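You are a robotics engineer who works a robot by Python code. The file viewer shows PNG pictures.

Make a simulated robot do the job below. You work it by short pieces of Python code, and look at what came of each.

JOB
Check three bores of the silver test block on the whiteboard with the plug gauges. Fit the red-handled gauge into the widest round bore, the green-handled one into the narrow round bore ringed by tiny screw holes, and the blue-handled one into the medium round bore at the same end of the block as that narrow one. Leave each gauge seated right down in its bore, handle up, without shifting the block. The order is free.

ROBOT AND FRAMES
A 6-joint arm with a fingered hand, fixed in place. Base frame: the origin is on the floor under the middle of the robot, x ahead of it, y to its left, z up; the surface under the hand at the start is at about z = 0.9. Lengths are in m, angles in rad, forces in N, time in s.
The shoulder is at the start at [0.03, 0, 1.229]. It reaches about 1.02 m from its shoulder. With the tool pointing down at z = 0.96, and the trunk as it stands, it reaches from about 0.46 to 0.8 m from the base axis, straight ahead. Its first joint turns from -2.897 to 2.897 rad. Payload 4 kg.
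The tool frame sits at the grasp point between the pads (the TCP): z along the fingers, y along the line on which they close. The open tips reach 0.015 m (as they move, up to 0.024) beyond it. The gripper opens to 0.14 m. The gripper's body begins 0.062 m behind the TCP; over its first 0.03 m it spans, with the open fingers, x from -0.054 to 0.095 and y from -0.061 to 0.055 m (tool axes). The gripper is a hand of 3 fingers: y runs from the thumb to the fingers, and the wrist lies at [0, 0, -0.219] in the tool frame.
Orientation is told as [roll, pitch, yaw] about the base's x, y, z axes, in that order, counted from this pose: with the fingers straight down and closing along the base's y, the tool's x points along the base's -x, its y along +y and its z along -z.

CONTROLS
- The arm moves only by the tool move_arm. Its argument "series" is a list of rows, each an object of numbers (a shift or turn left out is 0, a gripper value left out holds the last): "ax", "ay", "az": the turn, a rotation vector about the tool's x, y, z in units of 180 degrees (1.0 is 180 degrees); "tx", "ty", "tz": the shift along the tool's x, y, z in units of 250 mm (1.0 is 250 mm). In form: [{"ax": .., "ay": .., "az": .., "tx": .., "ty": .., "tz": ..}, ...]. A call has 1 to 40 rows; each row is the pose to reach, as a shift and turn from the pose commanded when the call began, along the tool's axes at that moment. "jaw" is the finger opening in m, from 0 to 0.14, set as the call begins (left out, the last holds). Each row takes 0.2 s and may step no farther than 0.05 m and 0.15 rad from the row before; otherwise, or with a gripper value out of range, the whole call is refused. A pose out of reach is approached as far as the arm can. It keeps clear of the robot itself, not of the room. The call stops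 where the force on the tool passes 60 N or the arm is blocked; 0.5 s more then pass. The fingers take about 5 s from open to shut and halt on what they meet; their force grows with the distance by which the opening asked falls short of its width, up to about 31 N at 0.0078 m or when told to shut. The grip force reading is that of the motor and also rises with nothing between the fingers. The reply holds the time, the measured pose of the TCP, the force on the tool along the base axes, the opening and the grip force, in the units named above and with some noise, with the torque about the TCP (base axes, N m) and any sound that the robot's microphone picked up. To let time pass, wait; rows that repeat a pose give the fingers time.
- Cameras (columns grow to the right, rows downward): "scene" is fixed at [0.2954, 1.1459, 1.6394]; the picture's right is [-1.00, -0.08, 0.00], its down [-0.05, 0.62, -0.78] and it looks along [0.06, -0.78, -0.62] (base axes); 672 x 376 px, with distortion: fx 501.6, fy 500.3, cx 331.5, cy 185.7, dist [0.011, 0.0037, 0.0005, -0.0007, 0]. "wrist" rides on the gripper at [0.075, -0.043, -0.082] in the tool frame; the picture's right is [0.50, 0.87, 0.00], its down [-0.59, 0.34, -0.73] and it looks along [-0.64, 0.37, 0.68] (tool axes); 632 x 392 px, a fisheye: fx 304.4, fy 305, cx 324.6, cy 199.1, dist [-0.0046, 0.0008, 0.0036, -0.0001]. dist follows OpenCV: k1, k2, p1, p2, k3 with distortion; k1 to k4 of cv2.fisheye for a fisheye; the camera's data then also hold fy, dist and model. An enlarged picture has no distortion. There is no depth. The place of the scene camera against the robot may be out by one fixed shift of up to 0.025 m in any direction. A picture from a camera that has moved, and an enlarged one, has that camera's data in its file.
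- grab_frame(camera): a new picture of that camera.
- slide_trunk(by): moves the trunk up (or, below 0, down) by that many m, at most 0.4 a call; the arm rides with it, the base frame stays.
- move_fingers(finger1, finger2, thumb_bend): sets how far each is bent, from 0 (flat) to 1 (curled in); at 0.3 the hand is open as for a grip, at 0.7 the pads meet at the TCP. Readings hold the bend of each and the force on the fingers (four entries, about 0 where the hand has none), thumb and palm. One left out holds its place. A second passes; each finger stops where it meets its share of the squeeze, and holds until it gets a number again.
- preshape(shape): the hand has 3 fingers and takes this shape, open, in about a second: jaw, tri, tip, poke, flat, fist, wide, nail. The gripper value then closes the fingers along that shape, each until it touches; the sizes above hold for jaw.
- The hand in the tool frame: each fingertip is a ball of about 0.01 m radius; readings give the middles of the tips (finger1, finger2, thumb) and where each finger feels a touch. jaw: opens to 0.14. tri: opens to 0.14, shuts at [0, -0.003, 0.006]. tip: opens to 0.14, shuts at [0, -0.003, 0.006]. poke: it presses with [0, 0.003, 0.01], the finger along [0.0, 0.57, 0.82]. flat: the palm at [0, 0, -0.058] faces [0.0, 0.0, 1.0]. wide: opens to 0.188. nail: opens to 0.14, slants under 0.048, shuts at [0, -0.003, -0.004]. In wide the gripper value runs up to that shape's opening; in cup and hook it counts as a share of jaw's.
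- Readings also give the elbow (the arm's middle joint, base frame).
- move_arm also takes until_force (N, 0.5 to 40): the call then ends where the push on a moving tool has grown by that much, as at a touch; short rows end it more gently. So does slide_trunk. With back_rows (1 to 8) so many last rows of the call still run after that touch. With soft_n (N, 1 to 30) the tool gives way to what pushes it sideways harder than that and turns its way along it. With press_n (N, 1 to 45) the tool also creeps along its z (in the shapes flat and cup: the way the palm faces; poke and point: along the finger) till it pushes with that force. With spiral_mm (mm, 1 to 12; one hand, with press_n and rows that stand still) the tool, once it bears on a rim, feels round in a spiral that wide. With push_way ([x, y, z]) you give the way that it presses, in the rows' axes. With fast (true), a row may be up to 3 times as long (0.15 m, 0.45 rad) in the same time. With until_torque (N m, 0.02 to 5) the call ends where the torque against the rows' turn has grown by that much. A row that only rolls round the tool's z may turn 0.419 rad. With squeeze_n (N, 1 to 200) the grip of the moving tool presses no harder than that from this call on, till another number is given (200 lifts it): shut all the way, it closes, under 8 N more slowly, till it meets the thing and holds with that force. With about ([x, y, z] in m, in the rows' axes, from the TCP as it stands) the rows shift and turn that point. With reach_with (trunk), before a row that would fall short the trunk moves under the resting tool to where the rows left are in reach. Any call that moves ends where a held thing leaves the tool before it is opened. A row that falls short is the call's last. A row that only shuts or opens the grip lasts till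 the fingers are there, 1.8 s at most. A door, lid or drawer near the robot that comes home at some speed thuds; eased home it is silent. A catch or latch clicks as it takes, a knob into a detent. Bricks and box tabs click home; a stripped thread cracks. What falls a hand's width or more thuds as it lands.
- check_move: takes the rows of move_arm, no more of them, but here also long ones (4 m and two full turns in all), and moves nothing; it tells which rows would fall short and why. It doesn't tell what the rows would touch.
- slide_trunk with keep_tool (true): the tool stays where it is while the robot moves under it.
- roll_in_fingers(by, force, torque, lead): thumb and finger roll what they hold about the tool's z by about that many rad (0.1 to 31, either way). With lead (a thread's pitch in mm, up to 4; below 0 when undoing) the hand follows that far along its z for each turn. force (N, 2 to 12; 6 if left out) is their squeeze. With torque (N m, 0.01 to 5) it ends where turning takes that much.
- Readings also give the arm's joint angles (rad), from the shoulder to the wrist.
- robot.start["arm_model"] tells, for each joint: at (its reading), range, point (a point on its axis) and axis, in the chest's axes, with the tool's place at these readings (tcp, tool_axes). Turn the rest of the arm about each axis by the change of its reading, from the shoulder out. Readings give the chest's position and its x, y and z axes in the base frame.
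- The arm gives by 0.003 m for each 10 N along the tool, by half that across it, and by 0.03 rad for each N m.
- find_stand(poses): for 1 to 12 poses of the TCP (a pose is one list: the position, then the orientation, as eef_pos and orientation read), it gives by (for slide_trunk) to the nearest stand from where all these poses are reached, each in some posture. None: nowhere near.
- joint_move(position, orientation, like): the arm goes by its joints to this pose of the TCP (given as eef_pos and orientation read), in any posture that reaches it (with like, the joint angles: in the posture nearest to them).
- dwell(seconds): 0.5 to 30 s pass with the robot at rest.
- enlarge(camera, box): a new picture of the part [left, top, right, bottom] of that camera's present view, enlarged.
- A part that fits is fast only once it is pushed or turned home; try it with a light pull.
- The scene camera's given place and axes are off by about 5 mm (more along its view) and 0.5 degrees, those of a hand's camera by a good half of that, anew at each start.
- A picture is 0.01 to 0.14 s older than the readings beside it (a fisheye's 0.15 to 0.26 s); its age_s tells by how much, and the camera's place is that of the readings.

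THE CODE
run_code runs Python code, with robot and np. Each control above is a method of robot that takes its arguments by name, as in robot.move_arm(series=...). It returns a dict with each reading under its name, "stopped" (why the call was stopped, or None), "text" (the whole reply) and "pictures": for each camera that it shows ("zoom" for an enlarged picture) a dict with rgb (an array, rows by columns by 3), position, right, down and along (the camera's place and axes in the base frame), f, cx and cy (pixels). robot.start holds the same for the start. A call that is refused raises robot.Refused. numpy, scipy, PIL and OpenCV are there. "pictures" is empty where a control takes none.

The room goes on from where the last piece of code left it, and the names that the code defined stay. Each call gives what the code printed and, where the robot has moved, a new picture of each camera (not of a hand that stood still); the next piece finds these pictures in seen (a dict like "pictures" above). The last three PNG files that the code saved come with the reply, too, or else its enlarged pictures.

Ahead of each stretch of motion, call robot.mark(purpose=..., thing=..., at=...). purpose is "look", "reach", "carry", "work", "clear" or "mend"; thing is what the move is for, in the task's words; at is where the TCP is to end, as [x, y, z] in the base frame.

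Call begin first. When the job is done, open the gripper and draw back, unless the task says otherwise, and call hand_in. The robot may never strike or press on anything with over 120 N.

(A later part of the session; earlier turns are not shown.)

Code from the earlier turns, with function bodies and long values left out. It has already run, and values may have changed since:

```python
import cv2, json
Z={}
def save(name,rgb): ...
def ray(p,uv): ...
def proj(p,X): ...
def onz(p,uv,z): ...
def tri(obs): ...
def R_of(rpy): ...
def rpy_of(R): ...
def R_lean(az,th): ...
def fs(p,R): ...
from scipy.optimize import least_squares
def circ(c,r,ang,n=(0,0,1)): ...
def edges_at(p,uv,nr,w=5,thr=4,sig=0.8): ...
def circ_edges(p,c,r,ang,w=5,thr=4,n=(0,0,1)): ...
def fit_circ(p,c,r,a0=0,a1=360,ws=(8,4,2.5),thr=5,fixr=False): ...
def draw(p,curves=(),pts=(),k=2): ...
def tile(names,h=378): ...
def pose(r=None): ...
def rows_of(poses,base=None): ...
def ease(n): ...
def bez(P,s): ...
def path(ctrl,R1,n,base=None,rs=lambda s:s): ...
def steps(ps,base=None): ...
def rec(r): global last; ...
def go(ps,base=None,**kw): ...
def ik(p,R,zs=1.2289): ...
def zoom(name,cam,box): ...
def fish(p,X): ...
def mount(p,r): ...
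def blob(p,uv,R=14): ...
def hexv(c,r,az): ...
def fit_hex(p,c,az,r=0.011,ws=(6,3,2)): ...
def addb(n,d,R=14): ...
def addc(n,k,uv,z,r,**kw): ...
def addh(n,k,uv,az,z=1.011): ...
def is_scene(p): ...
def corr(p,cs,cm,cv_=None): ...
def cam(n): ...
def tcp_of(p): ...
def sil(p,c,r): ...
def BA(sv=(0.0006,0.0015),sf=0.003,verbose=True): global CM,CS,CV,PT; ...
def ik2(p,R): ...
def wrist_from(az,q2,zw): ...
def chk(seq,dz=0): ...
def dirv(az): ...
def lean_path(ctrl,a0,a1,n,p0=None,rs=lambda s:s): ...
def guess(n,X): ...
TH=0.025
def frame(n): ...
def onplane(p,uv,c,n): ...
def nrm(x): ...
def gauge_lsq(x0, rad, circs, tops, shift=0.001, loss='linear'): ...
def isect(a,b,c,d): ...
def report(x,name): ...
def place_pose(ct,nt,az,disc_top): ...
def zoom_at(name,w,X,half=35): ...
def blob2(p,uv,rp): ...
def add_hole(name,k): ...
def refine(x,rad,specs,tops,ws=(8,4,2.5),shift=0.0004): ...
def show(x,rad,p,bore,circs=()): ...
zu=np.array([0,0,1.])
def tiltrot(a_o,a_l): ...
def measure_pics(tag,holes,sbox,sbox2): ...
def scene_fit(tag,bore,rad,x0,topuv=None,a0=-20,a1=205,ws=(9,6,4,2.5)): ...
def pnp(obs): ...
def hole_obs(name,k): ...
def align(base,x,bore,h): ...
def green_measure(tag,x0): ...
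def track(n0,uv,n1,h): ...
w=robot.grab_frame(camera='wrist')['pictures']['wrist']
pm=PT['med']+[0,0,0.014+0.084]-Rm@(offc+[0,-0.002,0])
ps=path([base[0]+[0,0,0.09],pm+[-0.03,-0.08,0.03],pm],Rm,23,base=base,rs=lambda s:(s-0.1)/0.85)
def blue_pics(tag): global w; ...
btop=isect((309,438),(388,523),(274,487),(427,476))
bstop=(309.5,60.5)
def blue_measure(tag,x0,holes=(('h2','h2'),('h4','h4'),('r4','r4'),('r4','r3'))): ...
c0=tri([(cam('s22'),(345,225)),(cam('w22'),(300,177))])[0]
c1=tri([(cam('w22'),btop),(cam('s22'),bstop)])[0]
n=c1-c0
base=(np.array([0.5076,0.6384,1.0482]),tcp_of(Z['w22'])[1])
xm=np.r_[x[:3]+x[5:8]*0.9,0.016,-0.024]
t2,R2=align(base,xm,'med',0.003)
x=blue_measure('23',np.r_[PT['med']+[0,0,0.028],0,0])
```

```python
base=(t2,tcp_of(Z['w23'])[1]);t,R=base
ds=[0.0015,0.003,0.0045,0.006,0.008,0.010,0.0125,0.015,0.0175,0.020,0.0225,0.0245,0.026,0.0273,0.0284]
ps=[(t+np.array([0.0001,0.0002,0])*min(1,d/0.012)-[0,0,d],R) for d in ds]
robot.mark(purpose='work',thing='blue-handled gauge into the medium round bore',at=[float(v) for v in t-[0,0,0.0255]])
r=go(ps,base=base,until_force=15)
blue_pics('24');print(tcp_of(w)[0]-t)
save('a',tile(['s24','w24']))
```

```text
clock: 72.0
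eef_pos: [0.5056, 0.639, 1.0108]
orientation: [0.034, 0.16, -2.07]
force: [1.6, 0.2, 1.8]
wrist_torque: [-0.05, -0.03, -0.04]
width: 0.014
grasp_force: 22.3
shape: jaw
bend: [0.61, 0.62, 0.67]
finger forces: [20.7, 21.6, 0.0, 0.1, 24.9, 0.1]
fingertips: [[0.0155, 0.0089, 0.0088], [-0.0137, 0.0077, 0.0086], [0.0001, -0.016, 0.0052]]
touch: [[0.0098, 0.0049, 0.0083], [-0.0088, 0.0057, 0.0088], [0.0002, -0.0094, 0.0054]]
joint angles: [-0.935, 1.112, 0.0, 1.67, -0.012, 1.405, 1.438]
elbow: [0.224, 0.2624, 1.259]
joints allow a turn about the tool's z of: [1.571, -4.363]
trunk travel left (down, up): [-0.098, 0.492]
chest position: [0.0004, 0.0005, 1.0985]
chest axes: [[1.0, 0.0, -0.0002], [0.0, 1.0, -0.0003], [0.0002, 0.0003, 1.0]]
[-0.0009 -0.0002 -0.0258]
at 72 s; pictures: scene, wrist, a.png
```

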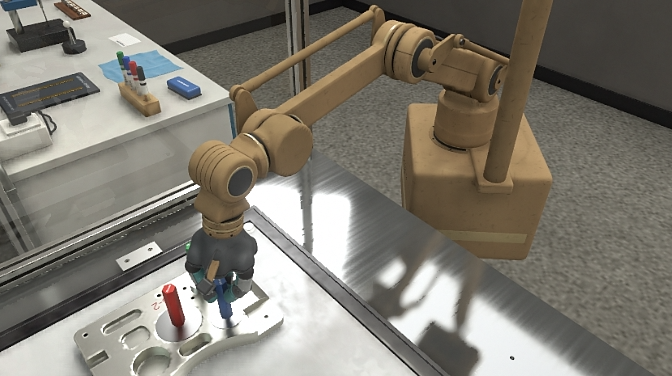

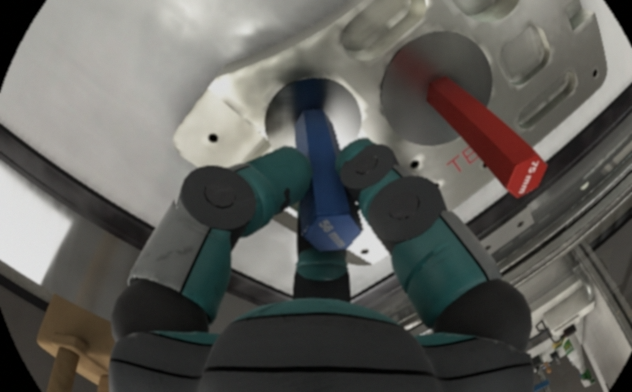

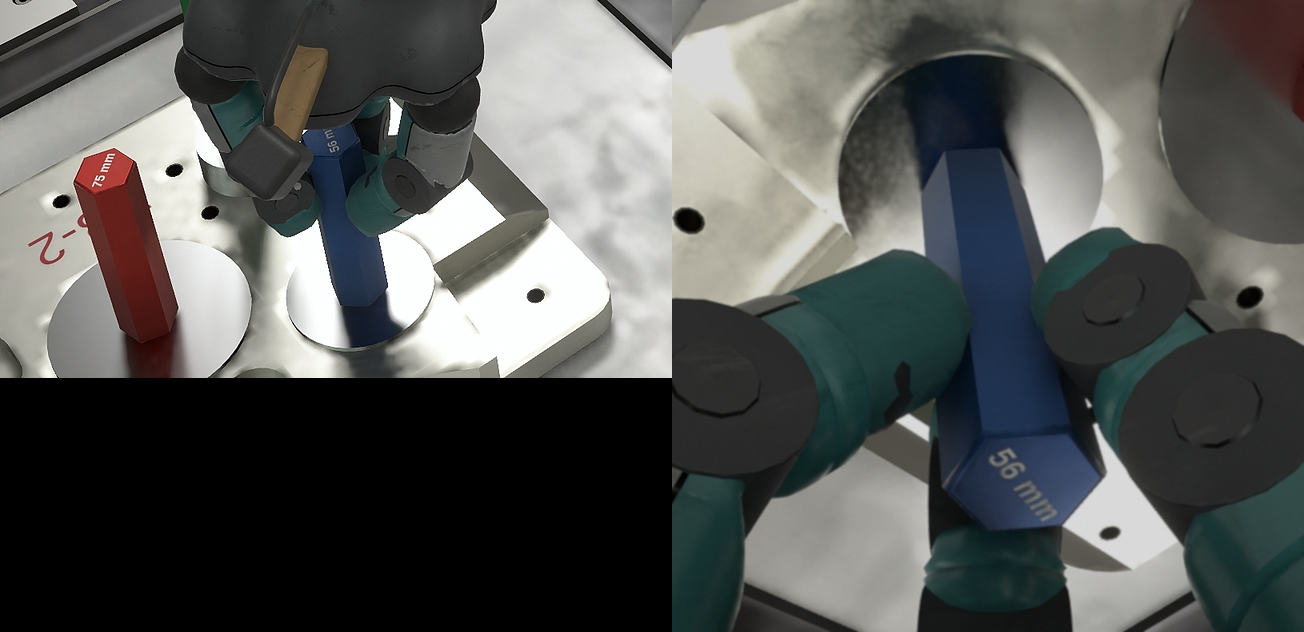

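```python
def depth_of(name,bore,rad,h0,a0,a1):
    p=cam(name);h=h0
    for w_ in (2.5,1.75):
        e=circ_edges(p,PT[bore]+[0,0,h],rad,np.radians(np.arange(a0,a1,2.)),w_,4)
        f=lambda v:(np.linalg.norm(onplane(p,e,PT[bore]+[0,0,v[0]],zu)[:,:2]-PT[bore][:2],axis=1)-rad)/0.0002
        h=least_squares(f,[h],loss='cauchy',x_scale=1e-3).x[0]
    return TH-h
d=depth_of('s24b','med',0.028,0.002,-30,330);print('blue depth',d)
assert d>0.0224
base=(np.array([0.5056,0.639,1.009]),R);t,R=base
rise=[(t+[0,0,d_],R) for d_ in (0.005,0.015,0.029,0.044)]
end=np.array([0.38,0.46,1.17])
u=np.arange(1,13)/12;ss=1.0*u+1.0*u**2-1.0*u**3
ps=rise+[(bez([rise[-1][0],rise[-1][0]+[0,0,0.07],end+[0.05,0.07,0],end],s_),R) for s_ in ss]
print(steps(ps,base),robot.check_move(series=rows_of(ps,base))['text'])
robot.mark(purpose='clear',thing='blue-handled gauge',at=[float(v) for v in end])
r=rec(robot.move_arm(series=[{}],jaw=0.04))
assert max(r['finger forces'])<0.5
r=go(ps,base=base)
```

```text
blue depth 0.02297359759105882
(np.float64(0.03197966571480614), 0.0) every row is in reach
fingertips at the last pose, as now bent (base frame): [[0.397, 0.471, 1.163], [0.381, 0.446, 1.159], [0.367, 0.469, 1.163]]
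clock: 73.8
eef_pos: [0.5055, 0.6393, 1.0108]
orientation: [0.033, 0.161, -2.071]
force: [0.7, -0.8, 0.7]
mean force: [0.1, -0.2, -0.16]
wrist_torque: [0.02, -0.03, 0.0]
width: 0.0405
grasp_force: 0.0
shape: jaw
bend: [0.58, 0.59, 0.58]
finger forces: [0.0, 0.0, 0.0, 0.0, 0.0, 0.0]
fingertips: [[0.0267, 0.0153, 0.0049], [-0.0266, 0.0151, 0.0055], [0.0007, -0.0305, 0.0052]]
joint angles: [-0.935, 1.114, 0.0, 1.669, -0.012, 1.407, 1.44]
elbow: [0.2227, 0.2629, 1.2589]
joints allow a turn about the tool's z of: [1.571, -4.363]
trunk travel left (down, up): [-0.098, 0.492]
chest position: [0.0004, 0.0006, 1.0985]
chest axes: [[1.0, 0.0, -0.0002], [0.0, 1.0, -0.0003], [0.0002, 0.0003, 1.0]]
clock: 77.6
eef_pos: [0.3806, 0.4608, 1.1698]
orientation: [0.033, 0.163, -2.072]
force: [0.5, 0.8, -0.3]
wrist_torque: [0.0, -0.01, 0.0]
width: 0.0405
grasp_force: 0.1
shape: jaw
bend: [0.59, 0.59, 0.58]
finger forces: [0.0, 0.0, 0.0, 0.1, 0.0, 0.0]
fingertips: [[0.0267, 0.0153, 0.0049], [-0.0266, 0.0151, 0.0055], [0.0007, -0.0305, 0.0052]]
joint angles: [-0.923, 0.311, 0.0, 1.749, -0.01, 1.405, 1.428]
elbow: [0.0973, 0.0886, 1.4458]
joints allow a turn about the tool's z of: [1.571, -4.363]
trunk travel left (down, up): [-0.098, 0.492]
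chest position: [0.0003, 0.0005, 1.0985]
chest axes: [[1.0, 0.0, -0.0002], [0.0, 1.0, -0.0003], [0.0002, 0.0003, 1.0]]
at 78 s; pictures: scene, wrist
```

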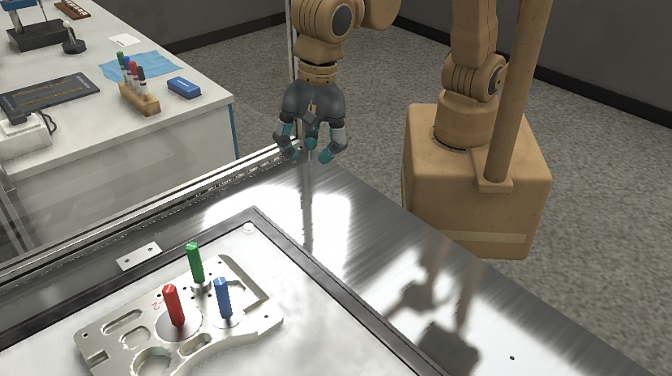

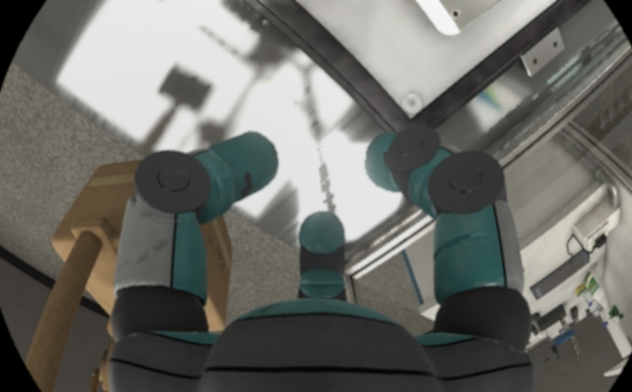

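```python
zoom('f_narrow','scene',[146,252,258,315]);zoom('f_wide','scene',[124,290,236,353]);zoom('f_med','scene',[178,283,290,346]);zoom('f_far','scene',[60,313,172,376]);zoom('f_all','scene',[60,230,310,371])
print('red',depth_of('f_wide','wide',0.0375,0.002,-30,330),'blue',depth_of('f_med','med',0.028,0.002,-30,330),'green',depth_of('f_narrow','narrow',0.0185,0.017,60,170))
for a,b,k in (('f_narrow','s_narrow','h1'),('f_med','s_med','h2'),('f_far','s_far','h4')):
    uv=proj(cam(a),PT[k]);print(k,(onz(cam(a),blob2(Z[a],uv,10)[0],PT[k][2])-onz(cam(b),blob2(Z[b],uv,10)[0],PT[k][2]))*1000)
save('a',cv2.resize(Z['f_all']['rgb'],None,fx=2,fy=2,interpolation=cv2.INTER_CUBIC))
```

```text
red 0.022930407767994487 blue 0.022943754731531398 green 0.00799788377426731
h1 [0. 0. 0.]
h2 [-0.0212 -0.0131  0.    ]
h4 [0. 0. 0.]
at 78 s; pictures: a.png
```

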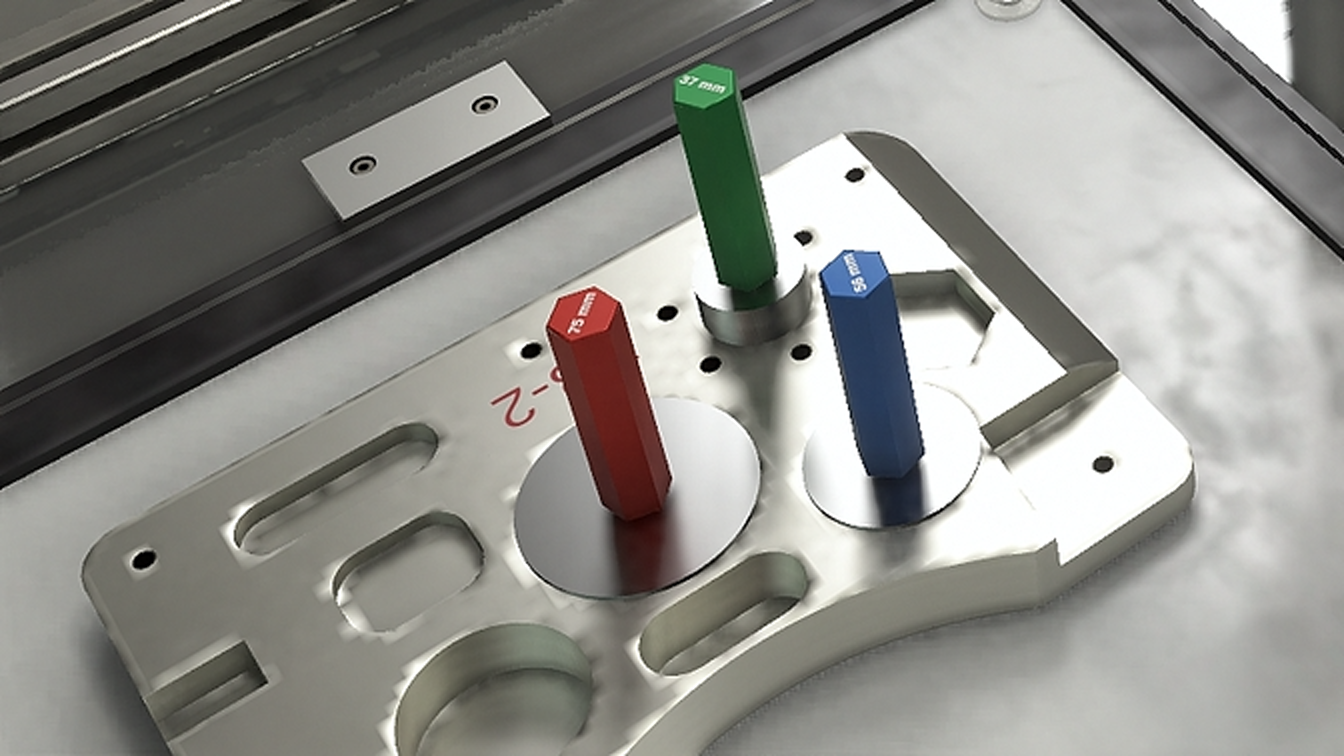

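Request:
hand_in()

```text
Handed in.
```

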